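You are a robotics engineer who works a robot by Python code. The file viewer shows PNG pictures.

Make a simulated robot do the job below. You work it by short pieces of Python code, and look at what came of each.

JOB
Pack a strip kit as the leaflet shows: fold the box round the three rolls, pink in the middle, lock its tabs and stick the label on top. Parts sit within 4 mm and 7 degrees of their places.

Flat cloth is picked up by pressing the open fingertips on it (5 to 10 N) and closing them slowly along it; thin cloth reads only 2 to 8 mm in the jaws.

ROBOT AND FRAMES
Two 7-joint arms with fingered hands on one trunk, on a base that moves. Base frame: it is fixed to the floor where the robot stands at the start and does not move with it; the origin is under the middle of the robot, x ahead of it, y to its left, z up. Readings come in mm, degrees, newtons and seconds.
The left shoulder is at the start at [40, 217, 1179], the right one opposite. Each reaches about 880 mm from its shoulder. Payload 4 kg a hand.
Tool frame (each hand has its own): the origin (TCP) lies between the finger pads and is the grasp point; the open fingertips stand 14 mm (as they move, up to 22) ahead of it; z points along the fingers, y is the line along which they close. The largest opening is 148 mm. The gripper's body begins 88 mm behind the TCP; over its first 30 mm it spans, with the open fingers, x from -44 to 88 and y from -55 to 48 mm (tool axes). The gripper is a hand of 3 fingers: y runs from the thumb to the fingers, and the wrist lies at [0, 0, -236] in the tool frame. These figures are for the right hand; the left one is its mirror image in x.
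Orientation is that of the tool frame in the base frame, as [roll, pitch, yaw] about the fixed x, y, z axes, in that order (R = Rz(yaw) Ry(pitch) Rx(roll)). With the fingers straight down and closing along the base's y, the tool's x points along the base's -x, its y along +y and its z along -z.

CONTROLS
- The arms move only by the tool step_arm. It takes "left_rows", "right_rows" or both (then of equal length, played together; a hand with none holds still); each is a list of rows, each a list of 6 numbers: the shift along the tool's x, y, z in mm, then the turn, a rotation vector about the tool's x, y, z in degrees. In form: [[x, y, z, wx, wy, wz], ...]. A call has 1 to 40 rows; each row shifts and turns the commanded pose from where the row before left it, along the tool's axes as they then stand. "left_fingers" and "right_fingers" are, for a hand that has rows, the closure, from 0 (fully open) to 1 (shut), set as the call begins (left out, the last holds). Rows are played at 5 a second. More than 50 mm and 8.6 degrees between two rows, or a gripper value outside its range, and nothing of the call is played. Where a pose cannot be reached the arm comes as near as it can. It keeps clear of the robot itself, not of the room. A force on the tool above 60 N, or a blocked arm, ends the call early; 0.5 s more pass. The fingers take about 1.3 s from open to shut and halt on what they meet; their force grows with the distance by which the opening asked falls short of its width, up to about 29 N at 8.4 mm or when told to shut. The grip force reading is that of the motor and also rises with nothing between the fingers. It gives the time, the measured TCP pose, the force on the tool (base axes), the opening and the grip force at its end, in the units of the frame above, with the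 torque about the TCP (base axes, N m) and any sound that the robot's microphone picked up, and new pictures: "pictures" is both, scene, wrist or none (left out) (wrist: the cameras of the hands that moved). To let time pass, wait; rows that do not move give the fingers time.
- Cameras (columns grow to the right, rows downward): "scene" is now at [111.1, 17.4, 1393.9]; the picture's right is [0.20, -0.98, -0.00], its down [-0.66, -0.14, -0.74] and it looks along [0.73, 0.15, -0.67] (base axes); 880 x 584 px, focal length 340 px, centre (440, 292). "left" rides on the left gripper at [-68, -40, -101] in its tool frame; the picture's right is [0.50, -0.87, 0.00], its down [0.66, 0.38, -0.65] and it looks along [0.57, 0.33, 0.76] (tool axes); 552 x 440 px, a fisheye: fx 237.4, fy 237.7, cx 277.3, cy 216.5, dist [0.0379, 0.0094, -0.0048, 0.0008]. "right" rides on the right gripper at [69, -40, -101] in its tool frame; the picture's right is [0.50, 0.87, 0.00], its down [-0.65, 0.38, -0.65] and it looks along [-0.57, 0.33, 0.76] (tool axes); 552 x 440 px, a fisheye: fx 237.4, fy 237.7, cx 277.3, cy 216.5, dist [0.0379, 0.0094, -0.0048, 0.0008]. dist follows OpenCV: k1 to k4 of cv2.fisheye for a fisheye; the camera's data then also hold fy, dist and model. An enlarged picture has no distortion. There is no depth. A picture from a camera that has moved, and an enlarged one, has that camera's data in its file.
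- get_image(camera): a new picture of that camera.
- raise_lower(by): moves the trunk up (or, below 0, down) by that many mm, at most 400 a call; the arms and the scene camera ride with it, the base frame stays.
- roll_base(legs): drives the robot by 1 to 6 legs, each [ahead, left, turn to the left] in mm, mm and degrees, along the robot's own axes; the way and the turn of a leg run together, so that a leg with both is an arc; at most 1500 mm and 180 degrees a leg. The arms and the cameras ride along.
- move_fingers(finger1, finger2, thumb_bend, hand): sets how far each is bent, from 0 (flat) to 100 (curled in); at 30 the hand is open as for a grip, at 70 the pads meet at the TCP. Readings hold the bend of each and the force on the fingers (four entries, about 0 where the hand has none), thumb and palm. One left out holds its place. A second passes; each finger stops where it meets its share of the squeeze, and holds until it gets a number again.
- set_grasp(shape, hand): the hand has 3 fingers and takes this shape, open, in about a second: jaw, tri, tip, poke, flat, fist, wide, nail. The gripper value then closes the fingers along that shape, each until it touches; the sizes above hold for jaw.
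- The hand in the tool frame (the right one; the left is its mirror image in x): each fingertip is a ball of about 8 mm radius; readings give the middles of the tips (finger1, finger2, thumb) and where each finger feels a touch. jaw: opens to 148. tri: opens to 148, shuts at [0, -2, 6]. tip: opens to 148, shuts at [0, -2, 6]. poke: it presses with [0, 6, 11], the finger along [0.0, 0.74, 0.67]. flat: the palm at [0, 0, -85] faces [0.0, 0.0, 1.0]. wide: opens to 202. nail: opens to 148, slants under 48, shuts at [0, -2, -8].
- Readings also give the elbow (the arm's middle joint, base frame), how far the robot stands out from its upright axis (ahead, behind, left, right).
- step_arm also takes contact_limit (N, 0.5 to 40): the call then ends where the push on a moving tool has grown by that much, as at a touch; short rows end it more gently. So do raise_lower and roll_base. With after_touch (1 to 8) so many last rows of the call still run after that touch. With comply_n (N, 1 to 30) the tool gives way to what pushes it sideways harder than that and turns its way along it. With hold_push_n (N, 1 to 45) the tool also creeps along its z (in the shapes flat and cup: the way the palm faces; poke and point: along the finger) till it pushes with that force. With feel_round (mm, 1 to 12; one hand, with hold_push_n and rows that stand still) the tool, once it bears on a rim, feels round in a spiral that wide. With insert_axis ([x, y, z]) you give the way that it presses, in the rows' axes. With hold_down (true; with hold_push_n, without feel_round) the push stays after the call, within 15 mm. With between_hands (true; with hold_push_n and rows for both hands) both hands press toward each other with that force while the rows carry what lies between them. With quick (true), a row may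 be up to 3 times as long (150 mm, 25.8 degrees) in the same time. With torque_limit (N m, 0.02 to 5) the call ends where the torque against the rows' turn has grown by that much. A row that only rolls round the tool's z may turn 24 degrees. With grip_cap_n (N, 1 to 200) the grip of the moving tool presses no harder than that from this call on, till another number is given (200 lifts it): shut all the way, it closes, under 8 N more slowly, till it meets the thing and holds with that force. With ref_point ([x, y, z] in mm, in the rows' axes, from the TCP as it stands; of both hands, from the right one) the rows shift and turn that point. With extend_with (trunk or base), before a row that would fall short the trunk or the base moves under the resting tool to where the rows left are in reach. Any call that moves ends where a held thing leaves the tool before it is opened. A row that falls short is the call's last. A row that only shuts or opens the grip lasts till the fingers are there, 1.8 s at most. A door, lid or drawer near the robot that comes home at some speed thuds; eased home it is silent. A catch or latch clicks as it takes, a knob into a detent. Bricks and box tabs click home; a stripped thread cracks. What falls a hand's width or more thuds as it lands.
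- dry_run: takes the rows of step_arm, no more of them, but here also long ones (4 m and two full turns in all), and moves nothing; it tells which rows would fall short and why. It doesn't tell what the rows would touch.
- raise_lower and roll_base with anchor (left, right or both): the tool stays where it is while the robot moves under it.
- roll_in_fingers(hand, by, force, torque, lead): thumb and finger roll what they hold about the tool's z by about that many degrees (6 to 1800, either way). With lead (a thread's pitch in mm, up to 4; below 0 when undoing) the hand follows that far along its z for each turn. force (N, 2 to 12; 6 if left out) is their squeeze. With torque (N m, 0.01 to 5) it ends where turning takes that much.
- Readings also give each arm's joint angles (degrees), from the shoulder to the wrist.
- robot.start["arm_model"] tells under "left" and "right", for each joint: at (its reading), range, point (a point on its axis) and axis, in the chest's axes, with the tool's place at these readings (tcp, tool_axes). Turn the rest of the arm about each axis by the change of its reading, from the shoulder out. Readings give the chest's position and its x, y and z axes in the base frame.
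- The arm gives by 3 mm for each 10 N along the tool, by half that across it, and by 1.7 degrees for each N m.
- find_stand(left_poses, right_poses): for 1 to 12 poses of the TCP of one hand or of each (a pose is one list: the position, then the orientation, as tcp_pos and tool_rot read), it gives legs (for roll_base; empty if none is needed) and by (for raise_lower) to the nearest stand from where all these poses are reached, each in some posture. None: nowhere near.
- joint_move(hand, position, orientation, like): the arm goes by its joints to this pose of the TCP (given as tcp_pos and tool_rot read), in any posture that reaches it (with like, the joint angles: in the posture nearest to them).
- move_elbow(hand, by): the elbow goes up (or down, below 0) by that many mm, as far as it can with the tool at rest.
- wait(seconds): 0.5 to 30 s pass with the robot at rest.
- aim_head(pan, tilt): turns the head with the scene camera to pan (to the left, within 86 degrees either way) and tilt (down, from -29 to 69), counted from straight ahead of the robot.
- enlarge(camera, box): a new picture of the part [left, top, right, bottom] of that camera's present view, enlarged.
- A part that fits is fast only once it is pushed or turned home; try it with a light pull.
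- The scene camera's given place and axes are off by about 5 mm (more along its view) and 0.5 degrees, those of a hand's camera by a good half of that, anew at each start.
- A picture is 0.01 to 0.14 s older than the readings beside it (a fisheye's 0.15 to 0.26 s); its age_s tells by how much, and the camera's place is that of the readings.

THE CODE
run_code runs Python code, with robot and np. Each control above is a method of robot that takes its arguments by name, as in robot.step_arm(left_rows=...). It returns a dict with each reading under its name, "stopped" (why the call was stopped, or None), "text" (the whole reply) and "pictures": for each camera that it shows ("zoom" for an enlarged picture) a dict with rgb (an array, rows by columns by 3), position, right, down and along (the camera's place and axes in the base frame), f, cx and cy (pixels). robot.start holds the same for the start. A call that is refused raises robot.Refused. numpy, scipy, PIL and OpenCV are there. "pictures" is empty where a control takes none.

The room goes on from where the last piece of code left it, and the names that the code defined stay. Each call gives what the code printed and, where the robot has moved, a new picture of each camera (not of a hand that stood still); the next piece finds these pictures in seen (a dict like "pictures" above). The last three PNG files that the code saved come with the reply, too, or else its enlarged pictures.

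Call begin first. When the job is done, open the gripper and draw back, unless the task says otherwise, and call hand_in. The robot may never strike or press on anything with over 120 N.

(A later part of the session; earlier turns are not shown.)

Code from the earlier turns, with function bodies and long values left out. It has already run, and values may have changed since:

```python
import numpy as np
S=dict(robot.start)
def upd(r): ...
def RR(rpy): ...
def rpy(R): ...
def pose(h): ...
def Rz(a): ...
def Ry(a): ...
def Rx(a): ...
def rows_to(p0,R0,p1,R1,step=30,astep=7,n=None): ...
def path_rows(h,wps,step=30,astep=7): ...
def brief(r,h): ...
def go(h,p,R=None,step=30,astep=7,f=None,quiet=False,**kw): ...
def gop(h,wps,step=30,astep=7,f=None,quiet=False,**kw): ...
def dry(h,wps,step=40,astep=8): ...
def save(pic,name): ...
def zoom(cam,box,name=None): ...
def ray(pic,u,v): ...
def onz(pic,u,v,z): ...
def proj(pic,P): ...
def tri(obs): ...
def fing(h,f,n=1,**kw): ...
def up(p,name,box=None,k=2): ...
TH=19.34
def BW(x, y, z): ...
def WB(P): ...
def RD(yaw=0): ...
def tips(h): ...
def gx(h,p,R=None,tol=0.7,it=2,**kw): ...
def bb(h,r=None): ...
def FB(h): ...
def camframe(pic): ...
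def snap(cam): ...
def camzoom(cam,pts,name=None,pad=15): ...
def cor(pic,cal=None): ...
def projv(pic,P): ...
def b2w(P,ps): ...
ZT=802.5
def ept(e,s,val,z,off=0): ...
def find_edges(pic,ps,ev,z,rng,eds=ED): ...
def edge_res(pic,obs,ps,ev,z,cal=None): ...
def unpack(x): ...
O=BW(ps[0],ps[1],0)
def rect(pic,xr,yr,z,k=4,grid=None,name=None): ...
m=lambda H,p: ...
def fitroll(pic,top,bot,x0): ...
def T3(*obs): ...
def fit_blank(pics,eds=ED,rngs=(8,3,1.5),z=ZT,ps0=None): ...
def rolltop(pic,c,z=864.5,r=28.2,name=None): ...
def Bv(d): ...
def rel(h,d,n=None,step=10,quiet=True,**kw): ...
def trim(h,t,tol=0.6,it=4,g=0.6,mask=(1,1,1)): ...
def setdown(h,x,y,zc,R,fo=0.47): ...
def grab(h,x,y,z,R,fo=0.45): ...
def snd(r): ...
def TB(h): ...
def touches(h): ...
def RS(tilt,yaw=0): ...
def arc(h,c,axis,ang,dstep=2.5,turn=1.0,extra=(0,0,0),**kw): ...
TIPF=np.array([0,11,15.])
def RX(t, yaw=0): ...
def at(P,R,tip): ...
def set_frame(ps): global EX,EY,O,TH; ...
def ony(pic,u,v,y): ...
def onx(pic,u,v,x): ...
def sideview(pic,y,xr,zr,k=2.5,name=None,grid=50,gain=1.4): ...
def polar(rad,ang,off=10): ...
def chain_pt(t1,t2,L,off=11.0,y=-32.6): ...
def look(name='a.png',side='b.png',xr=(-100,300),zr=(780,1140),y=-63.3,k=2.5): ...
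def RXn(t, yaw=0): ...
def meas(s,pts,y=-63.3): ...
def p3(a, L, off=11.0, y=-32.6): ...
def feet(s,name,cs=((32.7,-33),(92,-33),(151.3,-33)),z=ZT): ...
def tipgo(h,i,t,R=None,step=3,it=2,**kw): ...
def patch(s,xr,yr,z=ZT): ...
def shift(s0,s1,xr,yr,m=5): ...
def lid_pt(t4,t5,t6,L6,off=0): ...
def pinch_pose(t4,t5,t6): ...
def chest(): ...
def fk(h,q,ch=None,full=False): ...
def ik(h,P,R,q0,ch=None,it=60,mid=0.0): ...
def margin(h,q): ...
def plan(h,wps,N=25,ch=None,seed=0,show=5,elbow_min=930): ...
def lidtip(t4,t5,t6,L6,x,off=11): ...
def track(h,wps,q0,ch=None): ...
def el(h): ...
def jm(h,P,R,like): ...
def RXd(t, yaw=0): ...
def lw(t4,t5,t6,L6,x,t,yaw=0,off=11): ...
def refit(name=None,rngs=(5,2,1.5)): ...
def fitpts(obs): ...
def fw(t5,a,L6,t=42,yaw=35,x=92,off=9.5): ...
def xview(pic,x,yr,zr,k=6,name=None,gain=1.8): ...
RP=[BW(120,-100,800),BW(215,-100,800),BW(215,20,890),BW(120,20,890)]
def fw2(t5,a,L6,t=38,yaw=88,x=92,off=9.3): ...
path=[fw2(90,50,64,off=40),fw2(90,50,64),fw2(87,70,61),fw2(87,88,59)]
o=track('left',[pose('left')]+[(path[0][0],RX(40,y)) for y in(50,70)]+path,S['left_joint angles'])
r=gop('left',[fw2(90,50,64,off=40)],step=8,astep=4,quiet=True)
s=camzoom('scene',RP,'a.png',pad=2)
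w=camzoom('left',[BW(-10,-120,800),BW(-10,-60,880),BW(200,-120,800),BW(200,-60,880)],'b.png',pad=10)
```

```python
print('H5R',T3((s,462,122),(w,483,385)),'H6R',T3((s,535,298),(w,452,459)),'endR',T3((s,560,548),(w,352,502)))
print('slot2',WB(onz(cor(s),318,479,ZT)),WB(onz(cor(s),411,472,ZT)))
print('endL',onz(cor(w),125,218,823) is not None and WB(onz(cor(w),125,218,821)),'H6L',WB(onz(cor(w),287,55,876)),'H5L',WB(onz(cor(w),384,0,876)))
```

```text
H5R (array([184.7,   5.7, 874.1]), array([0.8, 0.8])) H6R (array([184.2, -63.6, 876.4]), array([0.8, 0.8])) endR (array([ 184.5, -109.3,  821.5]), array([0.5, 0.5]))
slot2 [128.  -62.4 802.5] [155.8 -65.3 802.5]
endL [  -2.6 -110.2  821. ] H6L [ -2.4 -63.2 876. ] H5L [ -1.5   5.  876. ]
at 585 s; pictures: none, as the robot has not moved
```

```python
set_frame([-0.5,2.5,0])
r=upd(robot.step_arm(right_rows=[[0]*6]*4,hold_push_n=3.5,hold_down=True,insert_axis=list(map(float,pose('right')[1].T@[0,0,-1]))))
r=gop('left',[fw2(90,50,65,off=14)],step=4,quiet=True);trim('left',WB(fw2(90,50,65,off=12)[0]));bb('left',r)
r=gop('left',[fw2(90,50,65),fw2(89.5,57,64),fw2(87.5,65,63),fw2(85,73,61.8)],step=2,quiet=True);bb('left',r);print(TB('left'),r['left_fingertips'],r.get('left_touch'));bb('right')
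robot.wait(seconds=0.5)
s=camzoom('scene',RP,'a.png',pad=2)
w=camzoom('left',[BW(-10,-100,800),BW(-10,-60,880),BW(200,-100,800),BW(200,-60,880)],'b.png',pad=10)
```

```text
left B [  91.9 -122.7  850.6] rpyB [-127.8   -0.2  -91.8] F [ 0.5 -0.6 -0.2] w 0.0 gf 0.1 ff [0.1, 0.0, 0.0, 0.0]  
left B [ 90.  -97.9 842.9] rpyB [-127.8   -0.2  -91.8] F [-0.9 -1.4  0.1] w 142.1 gf 0.0 ff [1.3, 0.0, 0.0, 0.0]  
[[  78.2  -92.9  824.3]
 [ 105.6  -91.3  827.7]
 [  89.5 -128.   823.3]] [[-12.0, 11.9, 15.0], [15.4, 7.7, 14.9], [0.4, 34.0, -11.8]] [[-17.6, 9.6, 22.7], None, None]
right B [110.    4.6 901.7] rpyB [-140.     0.3    0.1] F [ 1.  -1.8  4. ] w 141.8 gf 0.1 ff [0.0, 3.6, 0.1, 0.0]
at 595 s; pictures: scene, left, a.png, b.png
```

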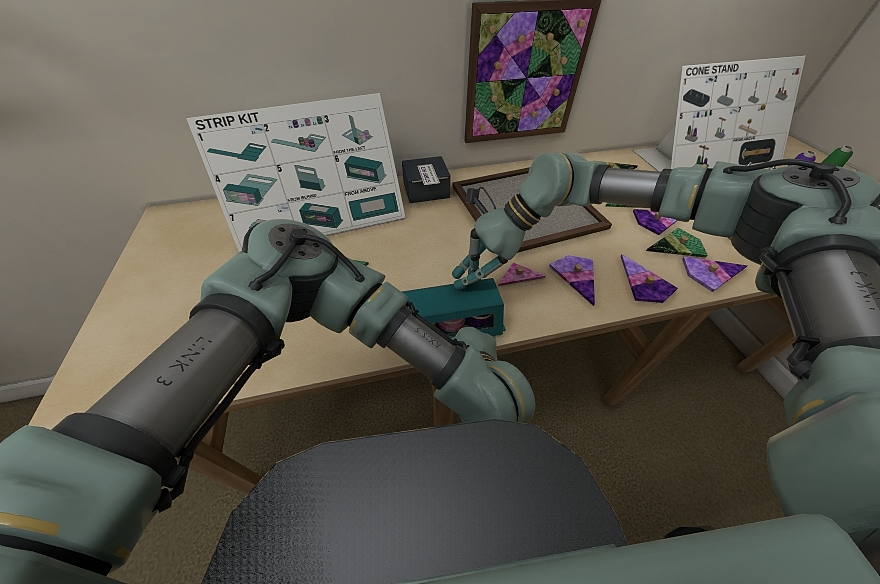

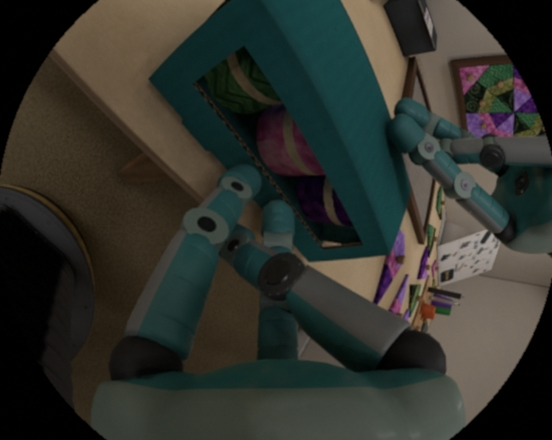

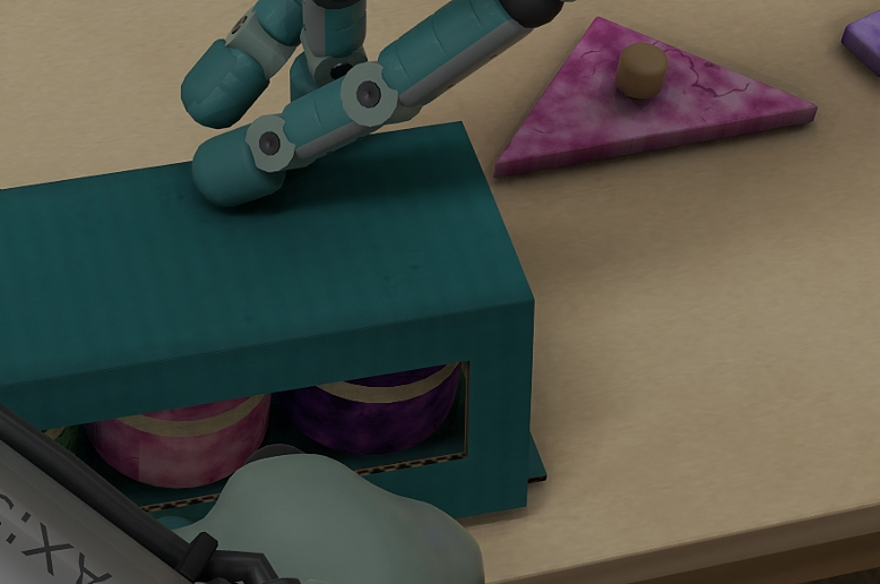

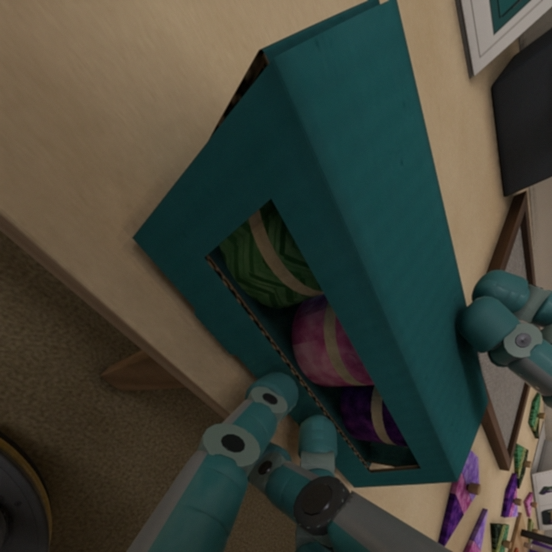

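```python
r=gop('left',[fw2(90,66,61,38),fw2(90,60,64,45),fw2(90,58,65,55,off=10.5),fw2(90,58,65,66,off=10.5)],step=2,astep=3,quiet=True);bb('left',r);el('left');print(TB('left'),r.get('left_touch'))
trim('left',WB(fw2(90,58,65,66,off=10)[0]))
r=gop('left',[fw2(89.5,62,64.5,66,off=9),fw2(87.5,68,63.6,66,off=9),fw2(85,74,62.8,66,off=9)],step=1.5,quiet=True);bb('left',r);print(TB('left'),r['left_fingertips'],r.get('left_touch'));bb('right')
robot.wait(seconds=0.5)
s=camzoom('scene',RP,'a.png',pad=2)
w=camzoom('left',[BW(-10,-100,800),BW(-10,-60,880),BW(200,-100,800),BW(200,-60,880)],'b.png',pad=10)
```

```text
left B [  91.9 -105.3  842.7] rpyB [-156.     0.1  -92.2] F [-0.   0.2  0.5] w 0.0 gf 0.1 ff [0.0, 0.3, 0.1, 0.0]  
left elbow [-175.3 -129.2 1111.1] [81.1, -2.9, -102.7, 104.5, 90.3, -108.4, -33.2]
[[  85.1 -107.6  826.4]
 [ 107.2 -106.9  825.9]
 [  90.9 -141.2  839.7]] [None, [21.6, 6.4, 23.4], None]
left B [ 93.6 -89.1 840.9] rpyB [-156.1    0.1  -91.7] F [-0.7 -0.6  1.7] w 0.0 gf 0.0 ff [0.1, 1.1, 0.2, 0.0]  
[[  86.8  -91.5  824.6]
 [ 107.8  -90.8  823.8]
 [  92.9 -125.   837.9]] [[-6.7, 9.0, 13.9], [14.3, 8.1, 15.1], [0.4, 34.0, -11.8]] [None, [18.0, 3.6, 22.3], None]
right B [109.    5.7 902.7] rpyB [-140.     0.2    0.1] F [0.1 0.5 4.6] w 141.8 gf 0.1 ff [0.0, 4.0, 0.0, 0.0]
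at 602 s; pictures: scene, left, a.png, b.png
```

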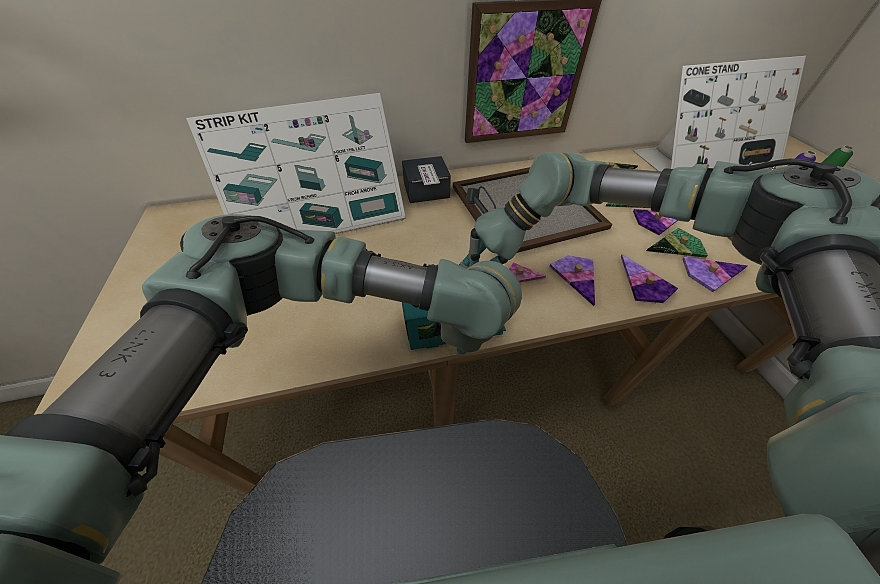

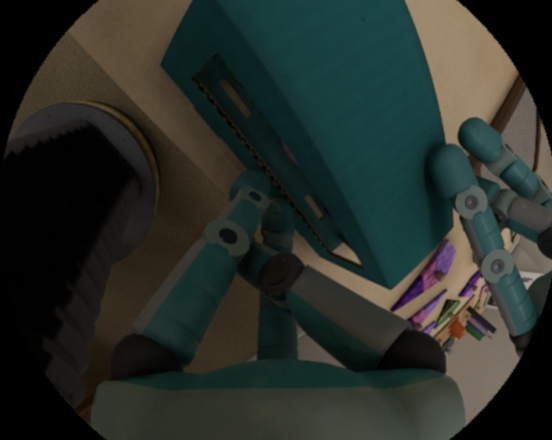

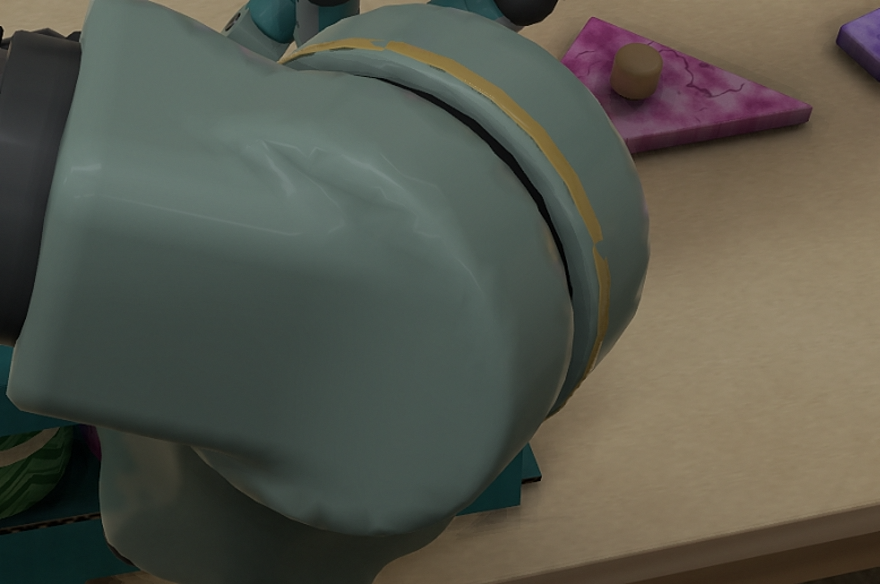

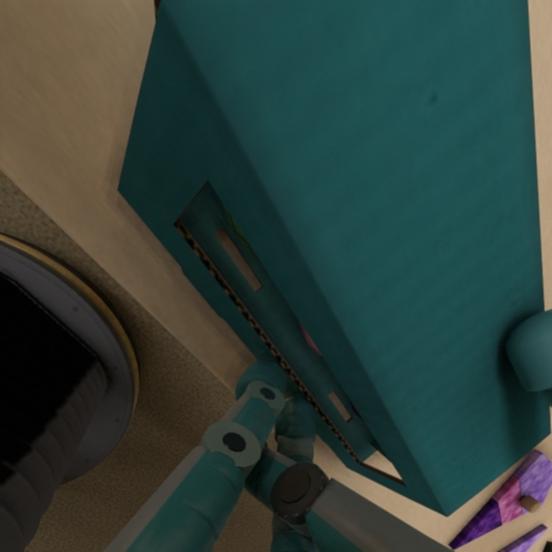

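```python
print('H6R',onx(w,448,515,184.3),'H5R',onx(w,551,435,184.3),'endR',onx(w,347,466,184.3))
print('scene endR',onx(s,520,505,184.3),'baseFR',WB(onz(cor(s),541,477,ZT)),'tri endR',T3((s,520,505),(w,347,466)))
print('slots',WB(onz(cor(w),219,235,ZT)),WB(onz(cor(w),261,286,ZT)))
w2=camzoom('left',[BW(184,-100,800),BW(184,10,880),BW(184,-70,880),BW(100,-100,800)],'b.png',pad=8)
```

```text
H6R [184.3 -62.3 875.6] H5R [184.3   4.8 876.6] endR [184.3 -86.3 806. ]
scene endR [184.3 -88.2 807.7] baseFR [195.3 -76.8 802.5] tri endR (array([185.4, -86.4, 804.9]), array([0.2, 0.2]))
slots [ 26.8 -66.8 802.5] [ 53.1 -64.1 802.5]
at 602 s; pictures: b.png
```

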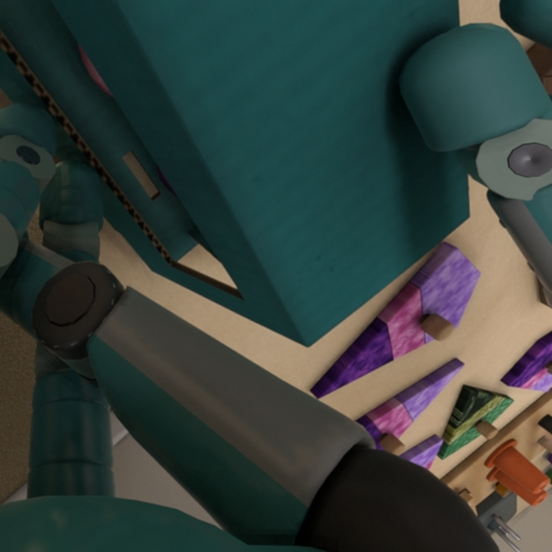

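```python
def meanF(h,t=3):
    r=upd(robot.wait(seconds=t));F=Rz(-TH)@np.array(r[h+'_mean force']);return np.round([-F[1],F[0],F[2]],2).tolist()
def rows_F(h,d,n):
    r=rel(h,d,n=n);return r
print('now',meanF('left'),S['left_finger forces'][:2])
r=rel('left',(0,-0.9,-3),n=3);print('down',meanF('left',2),TB('left')[1],r.get('left_touch'),r['left_finger forces'][:2])
r=rel('left',(0,1.8,4.5),n=4);print('up',meanF('left',2),TB('left')[1],r.get('left_touch'),r['left_finger forces'][:2],r['left_fingertips'][1])
w2=camzoom('left',[BW(184,-100,800),BW(184,10,880),BW(184,-70,880),BW(100,-100,800)],'b.png',pad=8)
print('right',meanF('right',1),TB('right')[1],S.get('right_touch'))
```

```text
now [0.45, -1.0, 0.36] [0.1, 1.0]
down [-0.21, -0.74, 0.17] [107.5 -92.  821. ] [None, [20.2, 3.1, 22.3], None] [0.1, 0.8]
up [0.33, -0.84, 0.15] [105.3 -88.9 826.4] [None, [19.9, 3.9, 22.3], None] [0.1, 1.0] [16.0, 7.8, 13.7]
right [0.39, 1.4, 4.07] [107.1  -8.7 888. ] [None, [-14.4, 14.1, 22.8], None]
at 613 s; pictures: scene, b.png
```

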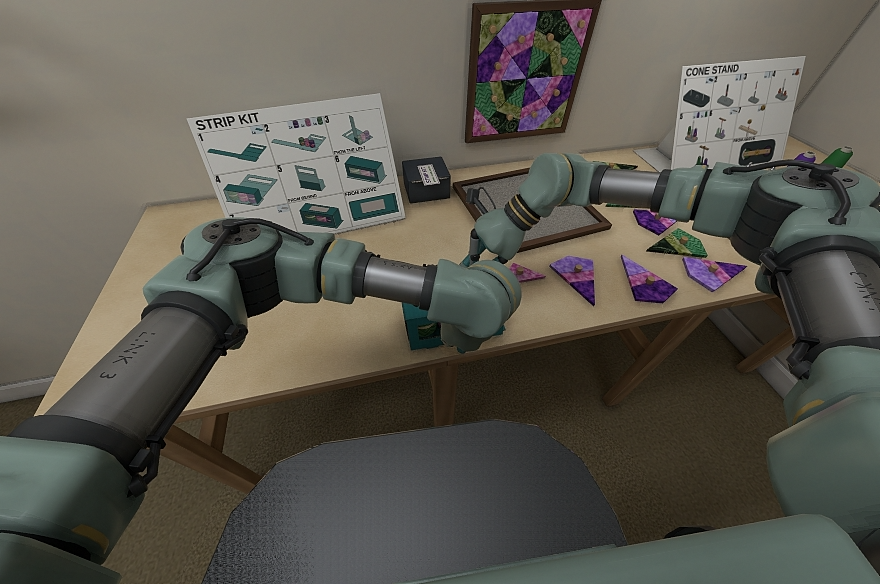

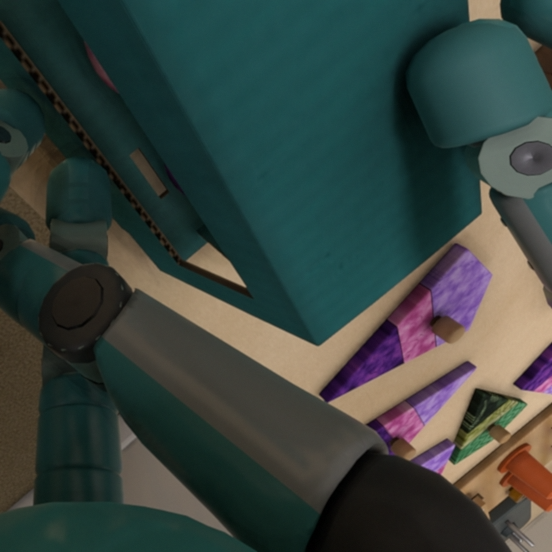

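```python
r=gop('left',[fw2(90,60,64,66),fw2(90,48,65,66,off=16)],step=3,quiet=True)
r=rel('left',(-20,-15,70),n=6,quiet=False)
r=go('left',BW(-40,-70,960),RD(60),quiet=True);bb('left',r);el('left')
r=upd(robot.set_grasp(shape='tri',hand='left'))
r=upd(robot.move_fingers(finger2=41,finger1=45,thumb_bend=30,hand='left'));r=upd(robot.wait(seconds=0.7));print(r['left_fingertips'],r['left_bend'])
s=camzoom('scene',[BW(-30,-130,800),BW(220,-130,800),BW(220,20,890),BW(-30,20,890)],'a.png',pad=2)
w=camzoom('left',[BW(-10,-120,800),BW(-10,10,880),BW(100,-120,800),BW(100,10,880),BW(-10,10,800)],'b.png',pad=10);bb('right')
```

```text
left B [  71.9 -133.8  924.7] rpyB [-156.1   -0.   -92.2] F [-0.3 -0.2 -0.1] w 0.0 gf 0.1 ff [0.0, 0.2, 0.0, 0.0]  
left B [-39.3 -68.3 960.6] rpyB [-179.7   -0.2 -120.1] F [ 0.1  0.2 -0.5] w 0.0 gf 0.0 ff [0.1, 0.0, 0.1, 0.0]  
left elbow [-315.  -128.6 1176.7] [87.4, 19.1, -84.5, 102.0, 127.0, -116.2, -85.8]
[[-59.0, 33.6, 7.8], [60.1, 33.8, 6.9], [-0.4, -83.0, 7.2]] [38.0, 37.0, 30.0]
right B [108.8   6.8 902.5] rpyB [-140.     0.3    0.1] F [0.5 1.4 3.3] w 141.8 gf 0.1 ff [0.0, 4.0, 0.0, 0.1]
at 622 s; pictures: scene, left, a.png, b.png
```

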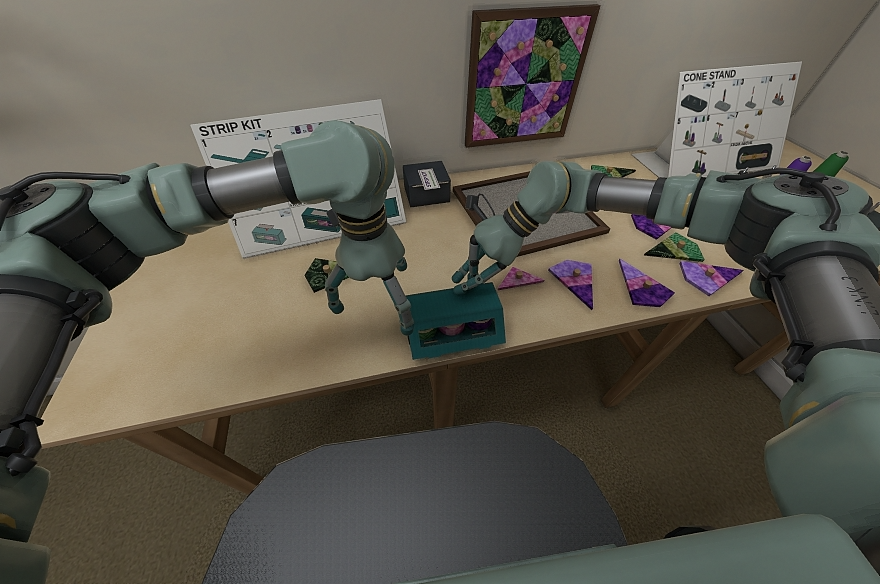

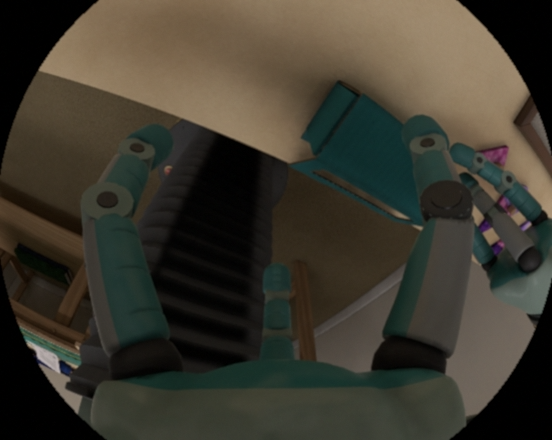

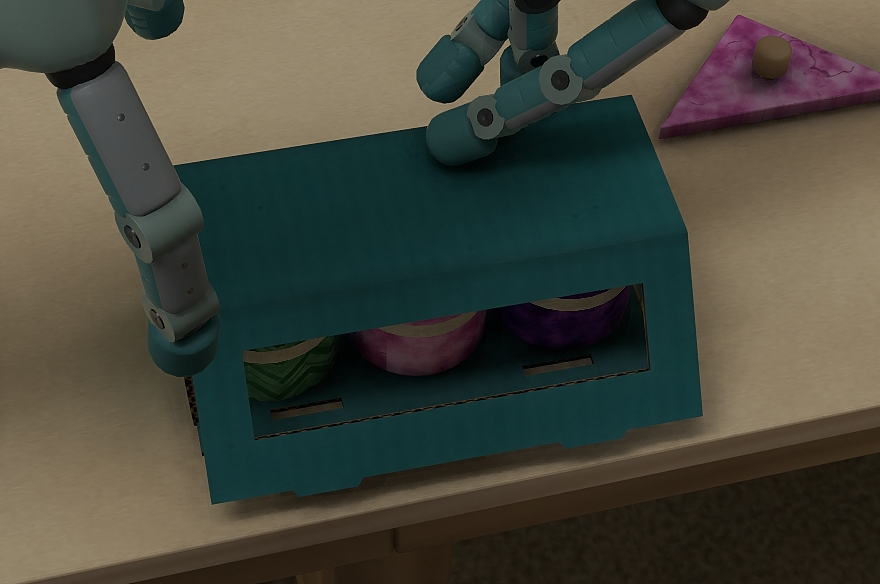

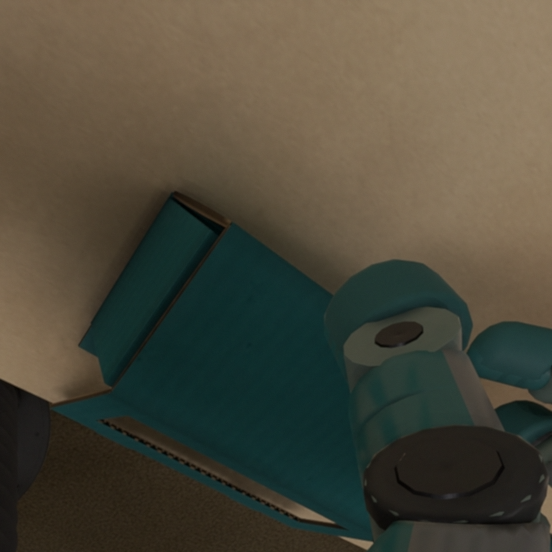

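```python
PB=fitpts([(s,(28.5,-63.6,ZT),(270,409)),(s,(56.3,-69,ZT),(344,407)),(s,(128.5,-63.6,ZT),(523,367)),(s,(156.3,-69,ZT),(594,363)),(w,(0,-76.7,ZT),(80,346))]);set_frame(PB)
print('endL',T3((s,212,504),(w,51,405)),'H5L',onx(w,231,222,0),'H6L',onx(w,112,388,0),'H6R',ony(s,688,233,-66),'endR',onx(s,702,416,184))
r=upd(robot.wait(seconds=1));print(r['left_fingertips'],r['left_bend'])
r=upd(robot.move_fingers(finger2=41,finger1=45,hand='left'));print(r['left_fingertips'],r['left_bend'],r['text'][-300:])
r=upd(robot.wait(seconds=1));print(r['left_fingertips'],r['left_bend'])
```

```text
pose [-1.02, 0.44, 0.6] res [-0.2 -0.1 -0.2  0.5 -0.5 -0.8  0.1  0.6  0.7  0.4]
endL (array([  -0.2, -107.7,  816.2]), array([0.7, 0.7])) H5L [  0.    4.5 870.7] H6L [  0.  -64.2 870.4] H6R [184.8 -66.  875.7] endR [ 184.  -109.7  820.3]
[[-51.1, 30.1, 6.9], [55.0, 32.7, 6.0], [-0.1, -83.5, 5.7]] [42.0, 40.0, 30.0]
[[-48.4, 26.7, 5.8], [52.9, 31.4, 6.4], [-0.1, -83.5, 5.7]] [45.0, 41.0, 30.0] .9, 1159.8]
trunk travel left (down, up): [-356.0, 150.0]
robot x, y, heading: [104.4, -201.6, 19.2]
stands out: [645.0, 276.0, 364.0, 502.0]
chest position: [109.5, -204.0, 1187.8]
chest axes: [[0.9452, 0.3264, -0.0047], [-0.3264, 0.9452, 0.0007], [0.0047, 0.0008, 1.0]]
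head pan, tilt: [-8.0, 49.9]
[[-48.4, 26.7, 5.8], [52.9, 31.4, 6.4], [0.0, -85.5, 5.1]] [45.0, 41.0, 30.0]
at 626 s; pictures: scene, left
```

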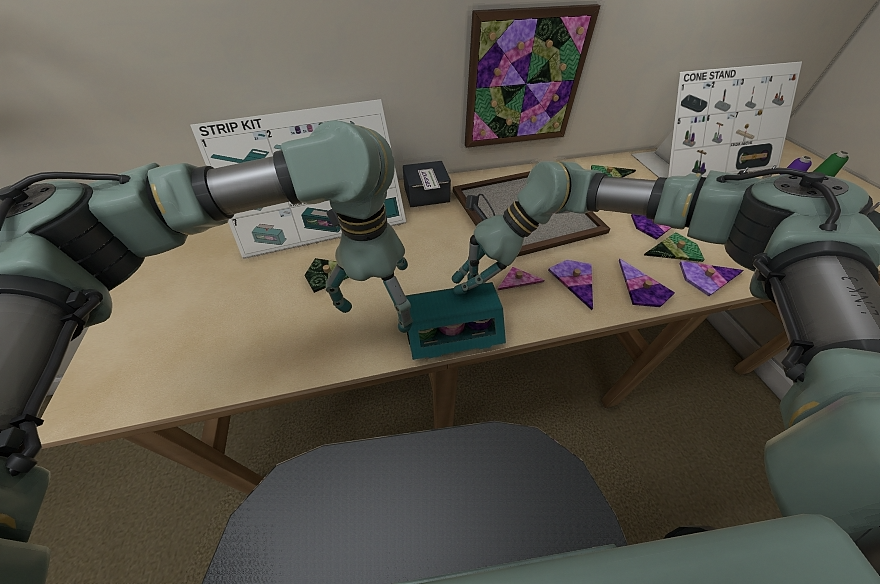

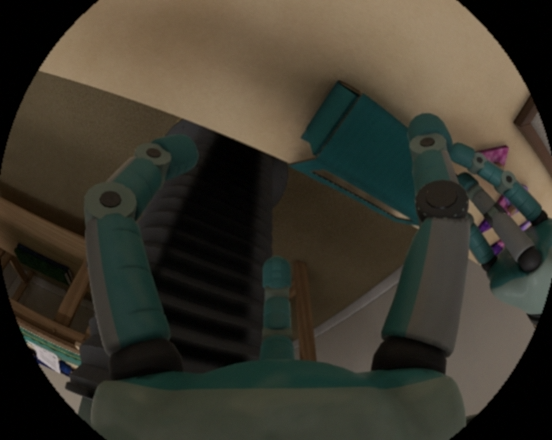

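```python
r=upd(robot.move_fingers(thumb_bend=20,hand='left'));r=upd(robot.wait(seconds=1.5));print(r['left_fingertips'],r['left_bend'])
T2=np.array([53,31.3,6.3])
def tp(y,z,x=13): return at((x,y,z),RD(60),T2)
r=gop('left',[tp(-102,920),tp(-102,885)],step=15,quiet=True);tipgo('left',1,(13,-102,880));bb('left',r);print(TB('left'))
r=gop('left',[tp(-102,845)],step=4,quiet=True,contact_limit=3);bb('left',r);print(TB('left'),r.get('left_touch'))
if not r['stopped']:
    r=gop('left',[tp(-99,841),tp(-94,837.5),tp(-89,835.5)],step=1.5,quiet=True);bb('left',r);print(TB('left'),r.get('left_touch'),meanF('left',1));bb('right')
s=camzoom('scene',[BW(-30,-110,800),BW(220,-110,800),BW(220,20,890),BW(-30,20,890)],'a.png',pad=2)
w=camzoom('left',[BW(-10,-100,800),BW(-10,20,880),BW(30,-100,800),BW(30,-70,885),BW(-10,20,800)],'b.png',pad=10)
```

```text
[[-48.4, 26.7, 5.8], [52.9, 31.4, 6.4], [-1.0, -98.2, -2.2]] [45.0, 41.0, 20.0]
left B [-17.5 -49.6 886.6] rpyB [ 179.8    0.2 -119.7] F [ 0.2  0.1 -0.6] w 117.8 gf 0.0 ff [0.1, 0.0, 0.0, 0.0]  
[[ -72.8  -48.8  881.1]
 [  12.8 -103.   880.1]
 [  30.6   33.6  886.9]]
left B [-15.5 -48.8 851.1] rpyB [-179.9   -0.1 -120.1] F [-0.2  1.1  0. ] w 117.8 gf 0.1 ff [0.1, 0.1, 0.0, 0.0]  
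[[ -70.7  -47.6  845.2]
 [  14.6 -102.5  844.7]
 [  33.2   34.1  851.9]] None
left B [-18.5 -36.6 842.5] rpyB [-179.9    0.  -120.2] F [ 0.3 -1.5  0.2] w 117.7 gf 0.6 ff [0.0, 1.3, 0.0, 0.0]  
[[-73.7 -35.3 836.7]
 [ 11.5 -90.4 836. ]
 [ 30.4  46.1 843.3]] [None, [50.4, 25.0, 7.6], None] [-0.06, -1.36, 0.02]
right B [110.    5.1 902.3] rpyB [-140.     0.3   -0.5] F [0.3 0.6 3.6] w 141.8 gf 0.0 ff [0.0, 3.8, 0.1, 0.0]
at 638 s; pictures: scene, left, a.png, b.png
```

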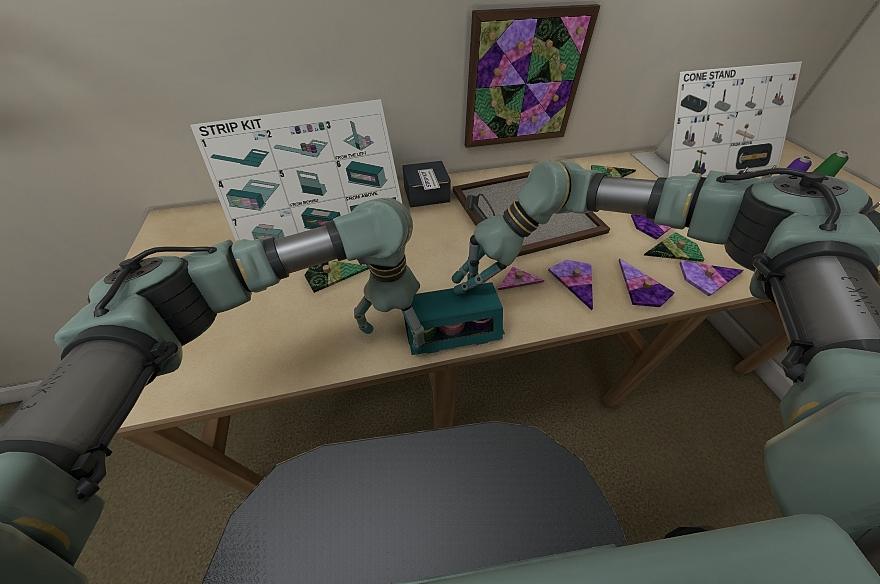

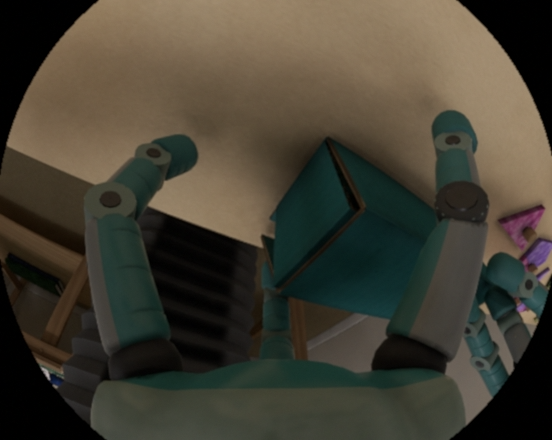

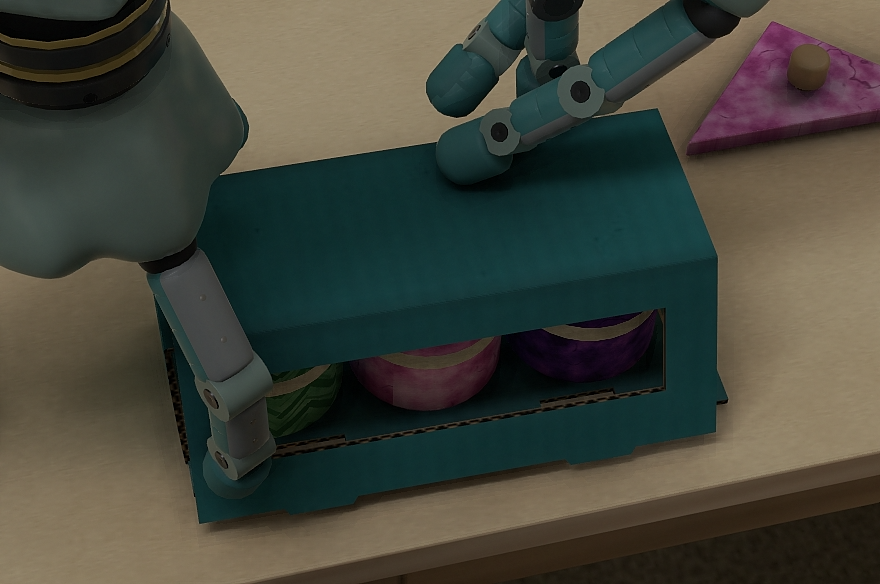

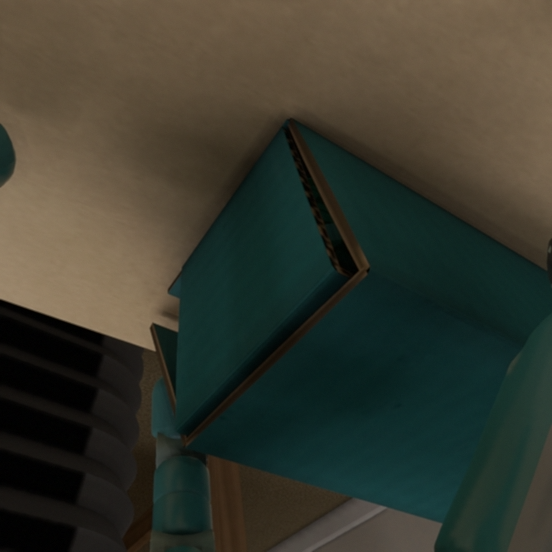

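```python
s=snap('scene'); l=snap('left'); r_=snap('right')
print(tips('left'), tips('right'))
from PIL import Image
Image.fromarray(s['rgb']).save('s.png');Image.fromarray(l['rgb']).save('l.png');Image.fromarray(r_['rgb']).save('r.png')
```

```text
[[551.2  25.  836.8]
 [532.1 -75.9 837.7]
 [666.2 -40.2 843.4]] [[ 671.  -125.6  883.6]
 [ 642.5 -131.1  885.9]
 [ 670.6 -159.6  888.8]]
at 638 s; pictures: s.png, l.png, r.png
```

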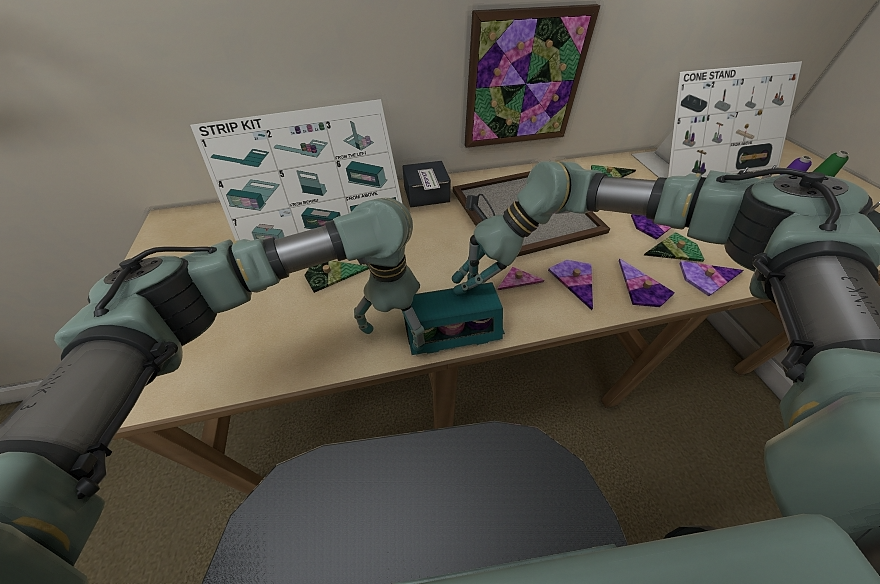

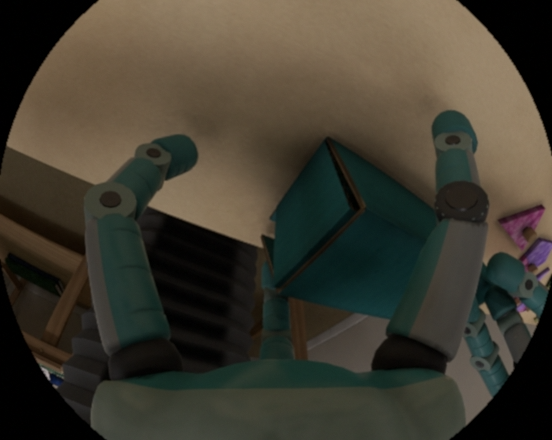

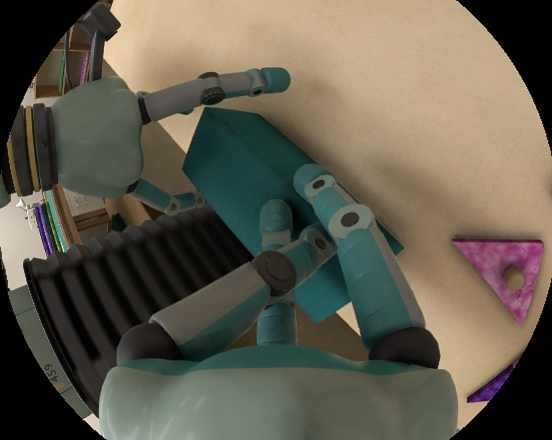

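```python
print(O,TH)
s2=camzoom('scene',[BW(-20,-110,800),BW(210,-110,800),BW(210,10,880),BW(-20,10,880)],'a.png',pad=2)
w=camzoom('left',[BW(0,-110,800),BW(0,10,800),BW(0,10,880),BW(0,-90,880)],'b.png',pad=10)
print(TB('left'),TB('right'))
bb('left');bb('right')
```

```text
[611.6 -29.6   0. ] 22.39540252301612
[[-73.5 -35.  836.8]
 [ 12.5 -91.2 837.7]
 [ 30.6  46.5 843.4]] [[111.3  18.4 883.6]
 [105.6 -10.1 885.9]
 [142.6   5.  888.8]]
left B [-18.2 -36.3 842.6] rpyB [-179.9    0.  -120.2] F [-0.6 -1.4  0.6] w 117.8 gf 0.8 ff [0.0, 0.7, 0.0, 0.0]  
right B [110.    5.1 902.3] rpyB [-140.     0.3   -0.5] F [0.3 0.6 3.6] w 141.8 gf 0.0 ff [0.0, 3.8, 0.1, 0.0]
at 638 s; pictures: a.png, b.png
```

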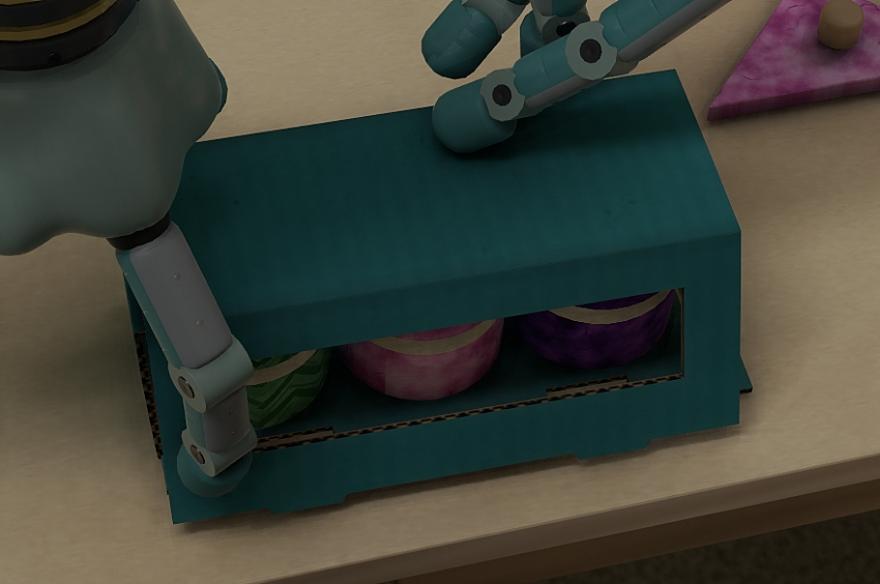

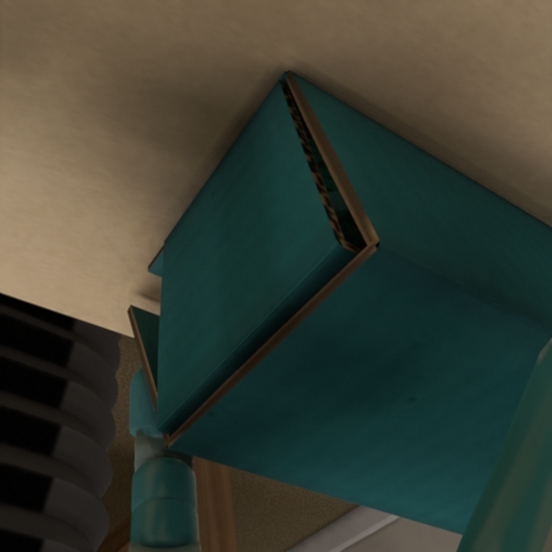

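```python
def mf(h,**kw):
    r=upd(robot.move_fingers(hand=h,**kw));return r
def settle(h,n=8):
    prev=None
    for i in range(n):
        t=TB(h)
        if prev is not None and np.abs(t-prev).max()<0.3: break
        prev=t; upd(robot.wait(seconds=0.8))
    return t
r=mf('left',thumb_bend=41);print(r['text'][:1500])
print(settle('left'));bb('left',r)
```

```text
time: 639.4
left_tcp_pos: [570.9, -26.6, 842.7]
left_tool_rot: [-179.9, -0.1, -97.8]
left_wrist_force: [-1.2, -1.3, 0.6]
left_mean force: [-0.84, 0.03, 0.37]
left_torque: [-0.05, 0.05, -0.02]
left_grip_width: 105.7
left_finger_force: 0.9
left_shape: fingers
left_bend: [45.0, 41.0, 33.0]
left_finger forces: [0.0, 1.1, 0.0, 0.0, 0.0, 0.1]
left_fingertips: [[-48.4, 26.7, 5.8], [54.0, 32.1, 6.6], [0.4, -84.0, 5.5]]
left_touch: [-, [51.4, 26.3, 8.0], -]
left_joint angles: [72.8, 13.8, -83.9, 88.0, 108.9, -110.8, -97.8]
left_elbow: [382.4, 180.7, 1084.5]
right_tcp_pos: [658.3, -129.4, 902.3]
right_tool_rot: [-140.0, 0.3, 21.9]
right_wrist_force: [0.1, -0.6, 2.8]
right_mean force: [0.17, -0.22, 3.84]
right_still pressing with: 3.5
right_torque: [0.01, 0.09, 0.0]
right_grip_width: 141.8
right_finger_force: 0.1
right_shape: flat
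right_bend: [61.0, 61.0, 77.0]
right_finger forces: [0.0, 3.6, 0.0, 0.0, 0.0, 0.0]
right_fingertips: [[13.4, 12.9, 13.5], [-15.1, 7.3, 15.4], [0.3, 33.7, -10.6]]
right_touch: [-, [-16.3, 13.7, 22.9], -]
right_joint angles: [85.8, 39.7, -102.2, 83.6, -70.7, 61.0, -82.2]
right_elbow: [562.2, -494.9, 1159.8]
trunk travel left (down, up): [-356.0, 150.0]
robot x, y, heading: [104.4, -201.6, 19.2]
stands out: [645.0, 276.0, 338.0, 503.0]
chest position: [109.5, -204.2, 1187.8]
chest axes: [[0.9452, 0.3264, -0.0046], [-0.3264, 0.9452, 0.0009], [0.0046, 0.0007, 1.0]]
head pan, tilt: [-8.0, 49.9]
[[-73.8 -35.1 836.9]
 [ 12.6 -90.3 836.6]
 [ 11.9  16.7 837.1]]
left B [-18.6 -36.5 842.6] rpyB [-179.9    0.  -120.2] F [-0.2 -1.   1.1] w 86.1 gf 0.4 ff [0.0, 1.1, 0.0, 0.0]
at 646 s; pictures: scene, left
```

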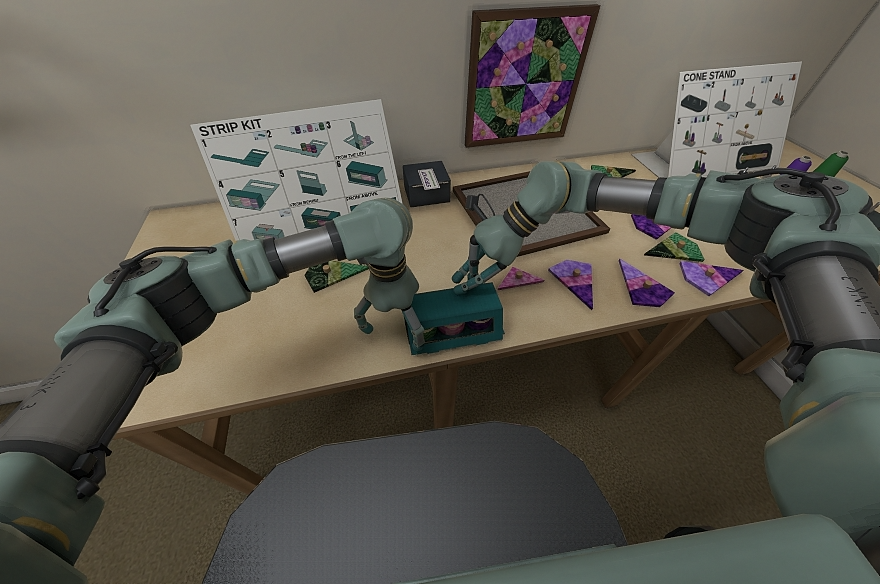

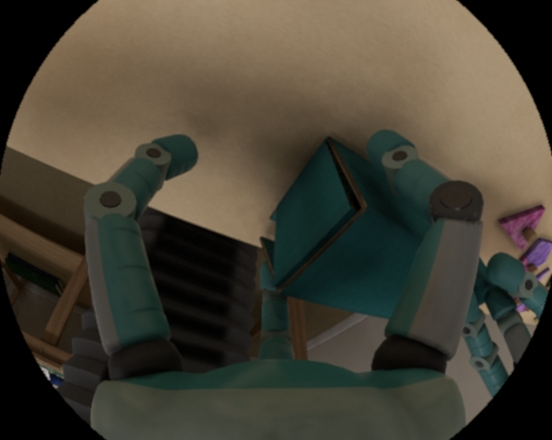

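```python
r=mf('left',thumb_bend=44);print(settle('left'));bb('left',r)
r=mf('left',finger2=43);print(settle('left'));bb('left',r);bb('right')
def look2():
    global s2,w
    s2=camzoom('scene',[BW(-20,-110,800),BW(210,-110,800),BW(210,10,880),BW(-20,10,880)],'a.png',pad=2)
    w=camzoom('left',[BW(0,-100,800),BW(0,15,800),BW(0,15,880),BW(0,-80,880)],'b.png',pad=5)
look2()
```

```text
[[-73.8 -35.1 836.9]
 [ 13.6 -88.9 836.9]
 [  9.5  12.8 837.2]]
left B [-18.5 -36.4 842.7] rpyB [-179.9    0.  -120.3] F [-0.4 -1.1 -0.7] w 81.8 gf 0.5 ff [0.0, 1.1, 0.0, 0.1]  
[[-73.5 -35.1 837.2]
 [  9.6 -86.6 835.7]
 [  9.6  13.1 837.5]]
left B [-18.6 -36.4 842.6] rpyB [-179.9    0.1 -120.2] F [-0.5 -0.7  0.7] w 81.9 gf 1.1 ff [0.0, 1.2, 0.0, 0.1]  
right B [110.3   4.  902.4] rpyB [-140.1    0.3   -0.5] F [0.6 0.2 3. ] w 141.8 gf 0.0 ff [0.1, 2.9, 0.1, 0.0]
at 662 s; pictures: scene, left, a.png, b.png
```

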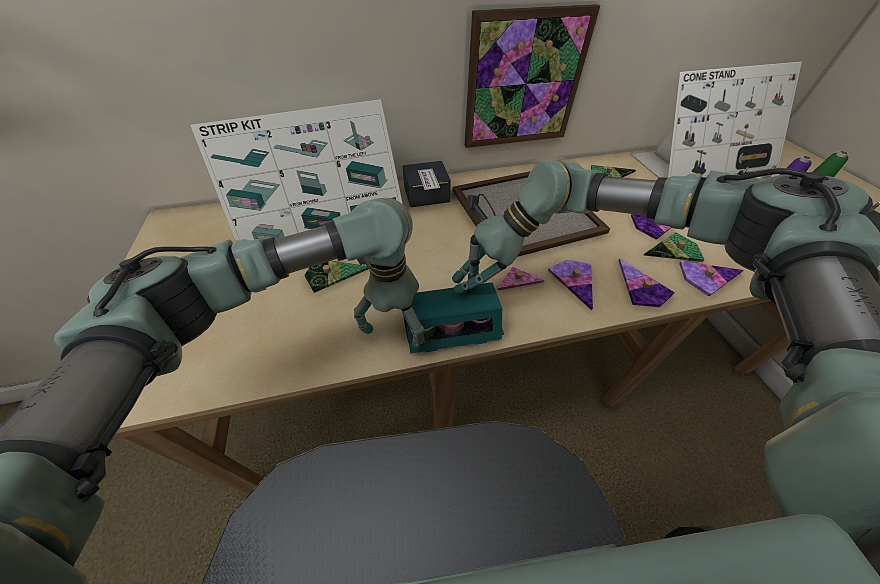

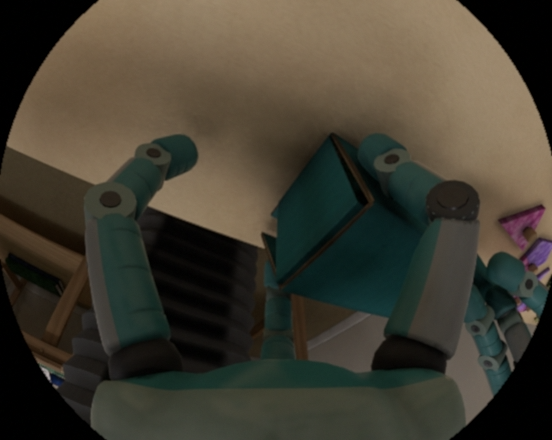

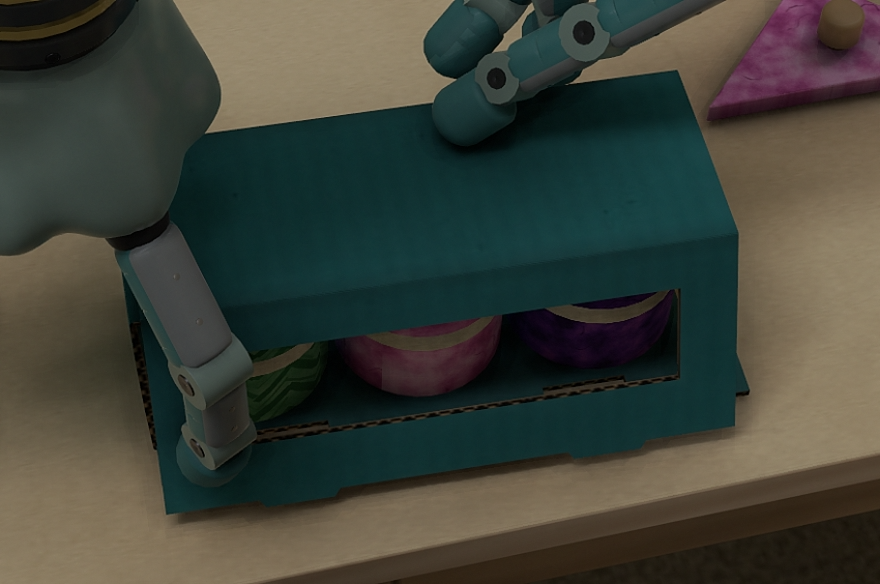

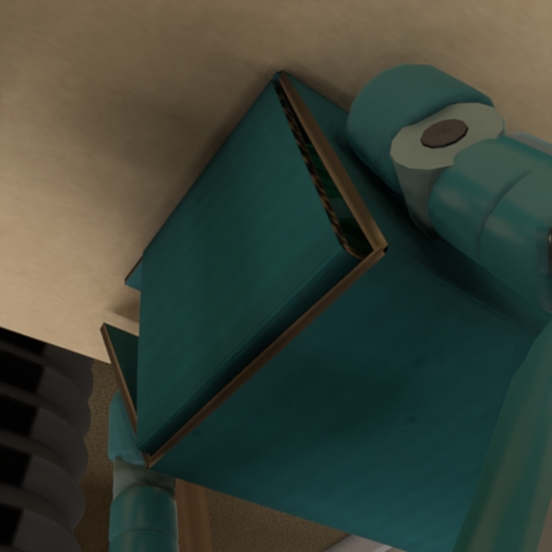

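```python
def prof(w,pts,x=0):
    for k,(u,v) in pts.items(): print(k,onx(w,u,v,x))
prof(w,{'H5':(385,248),'H6':(148,463),'end':(103,326),'baseback':(281,72),'basefront':(126,281)},-1.5)
print(S['left_touch'])
```

```text
H5 [ -1.5   9.  878.3]
H6 [ -1.5 -61.3 876.1]
end [ -1.5 -90.3 809.1]
baseback [ -1.5   6.3 804.9]
basefront [ -1.5 -74.1 802.2]
[None, [49.1, 23.4, 8.2], None]
at 662 s; pictures: none, as the robot has not moved
```

```python
r=mf('left',finger2=46);print(settle('left'));bb('left',r);bb('right')
look2()
```

```text
[[-73.7 -35.1 836.7]
 [  7.9 -80.  837. ]
 [  9.6  12.5 836.5]]
left B [-18.5 -36.4 842.5] rpyB [-180.     0.  -120.2] F [-0.6 -0.8 -0.7] w 81.5 gf 0.7 ff [0.0, 1.5, 0.0, 0.0]  
right B [110.8   4.3 903.7] rpyB [-140.1    0.3   -0.5] F [2.  0.1 3.6] w 141.8 gf 0.1 ff [0.0, 3.9, 0.0, 0.0]
at 664 s; pictures: scene, a.png, b.png
```

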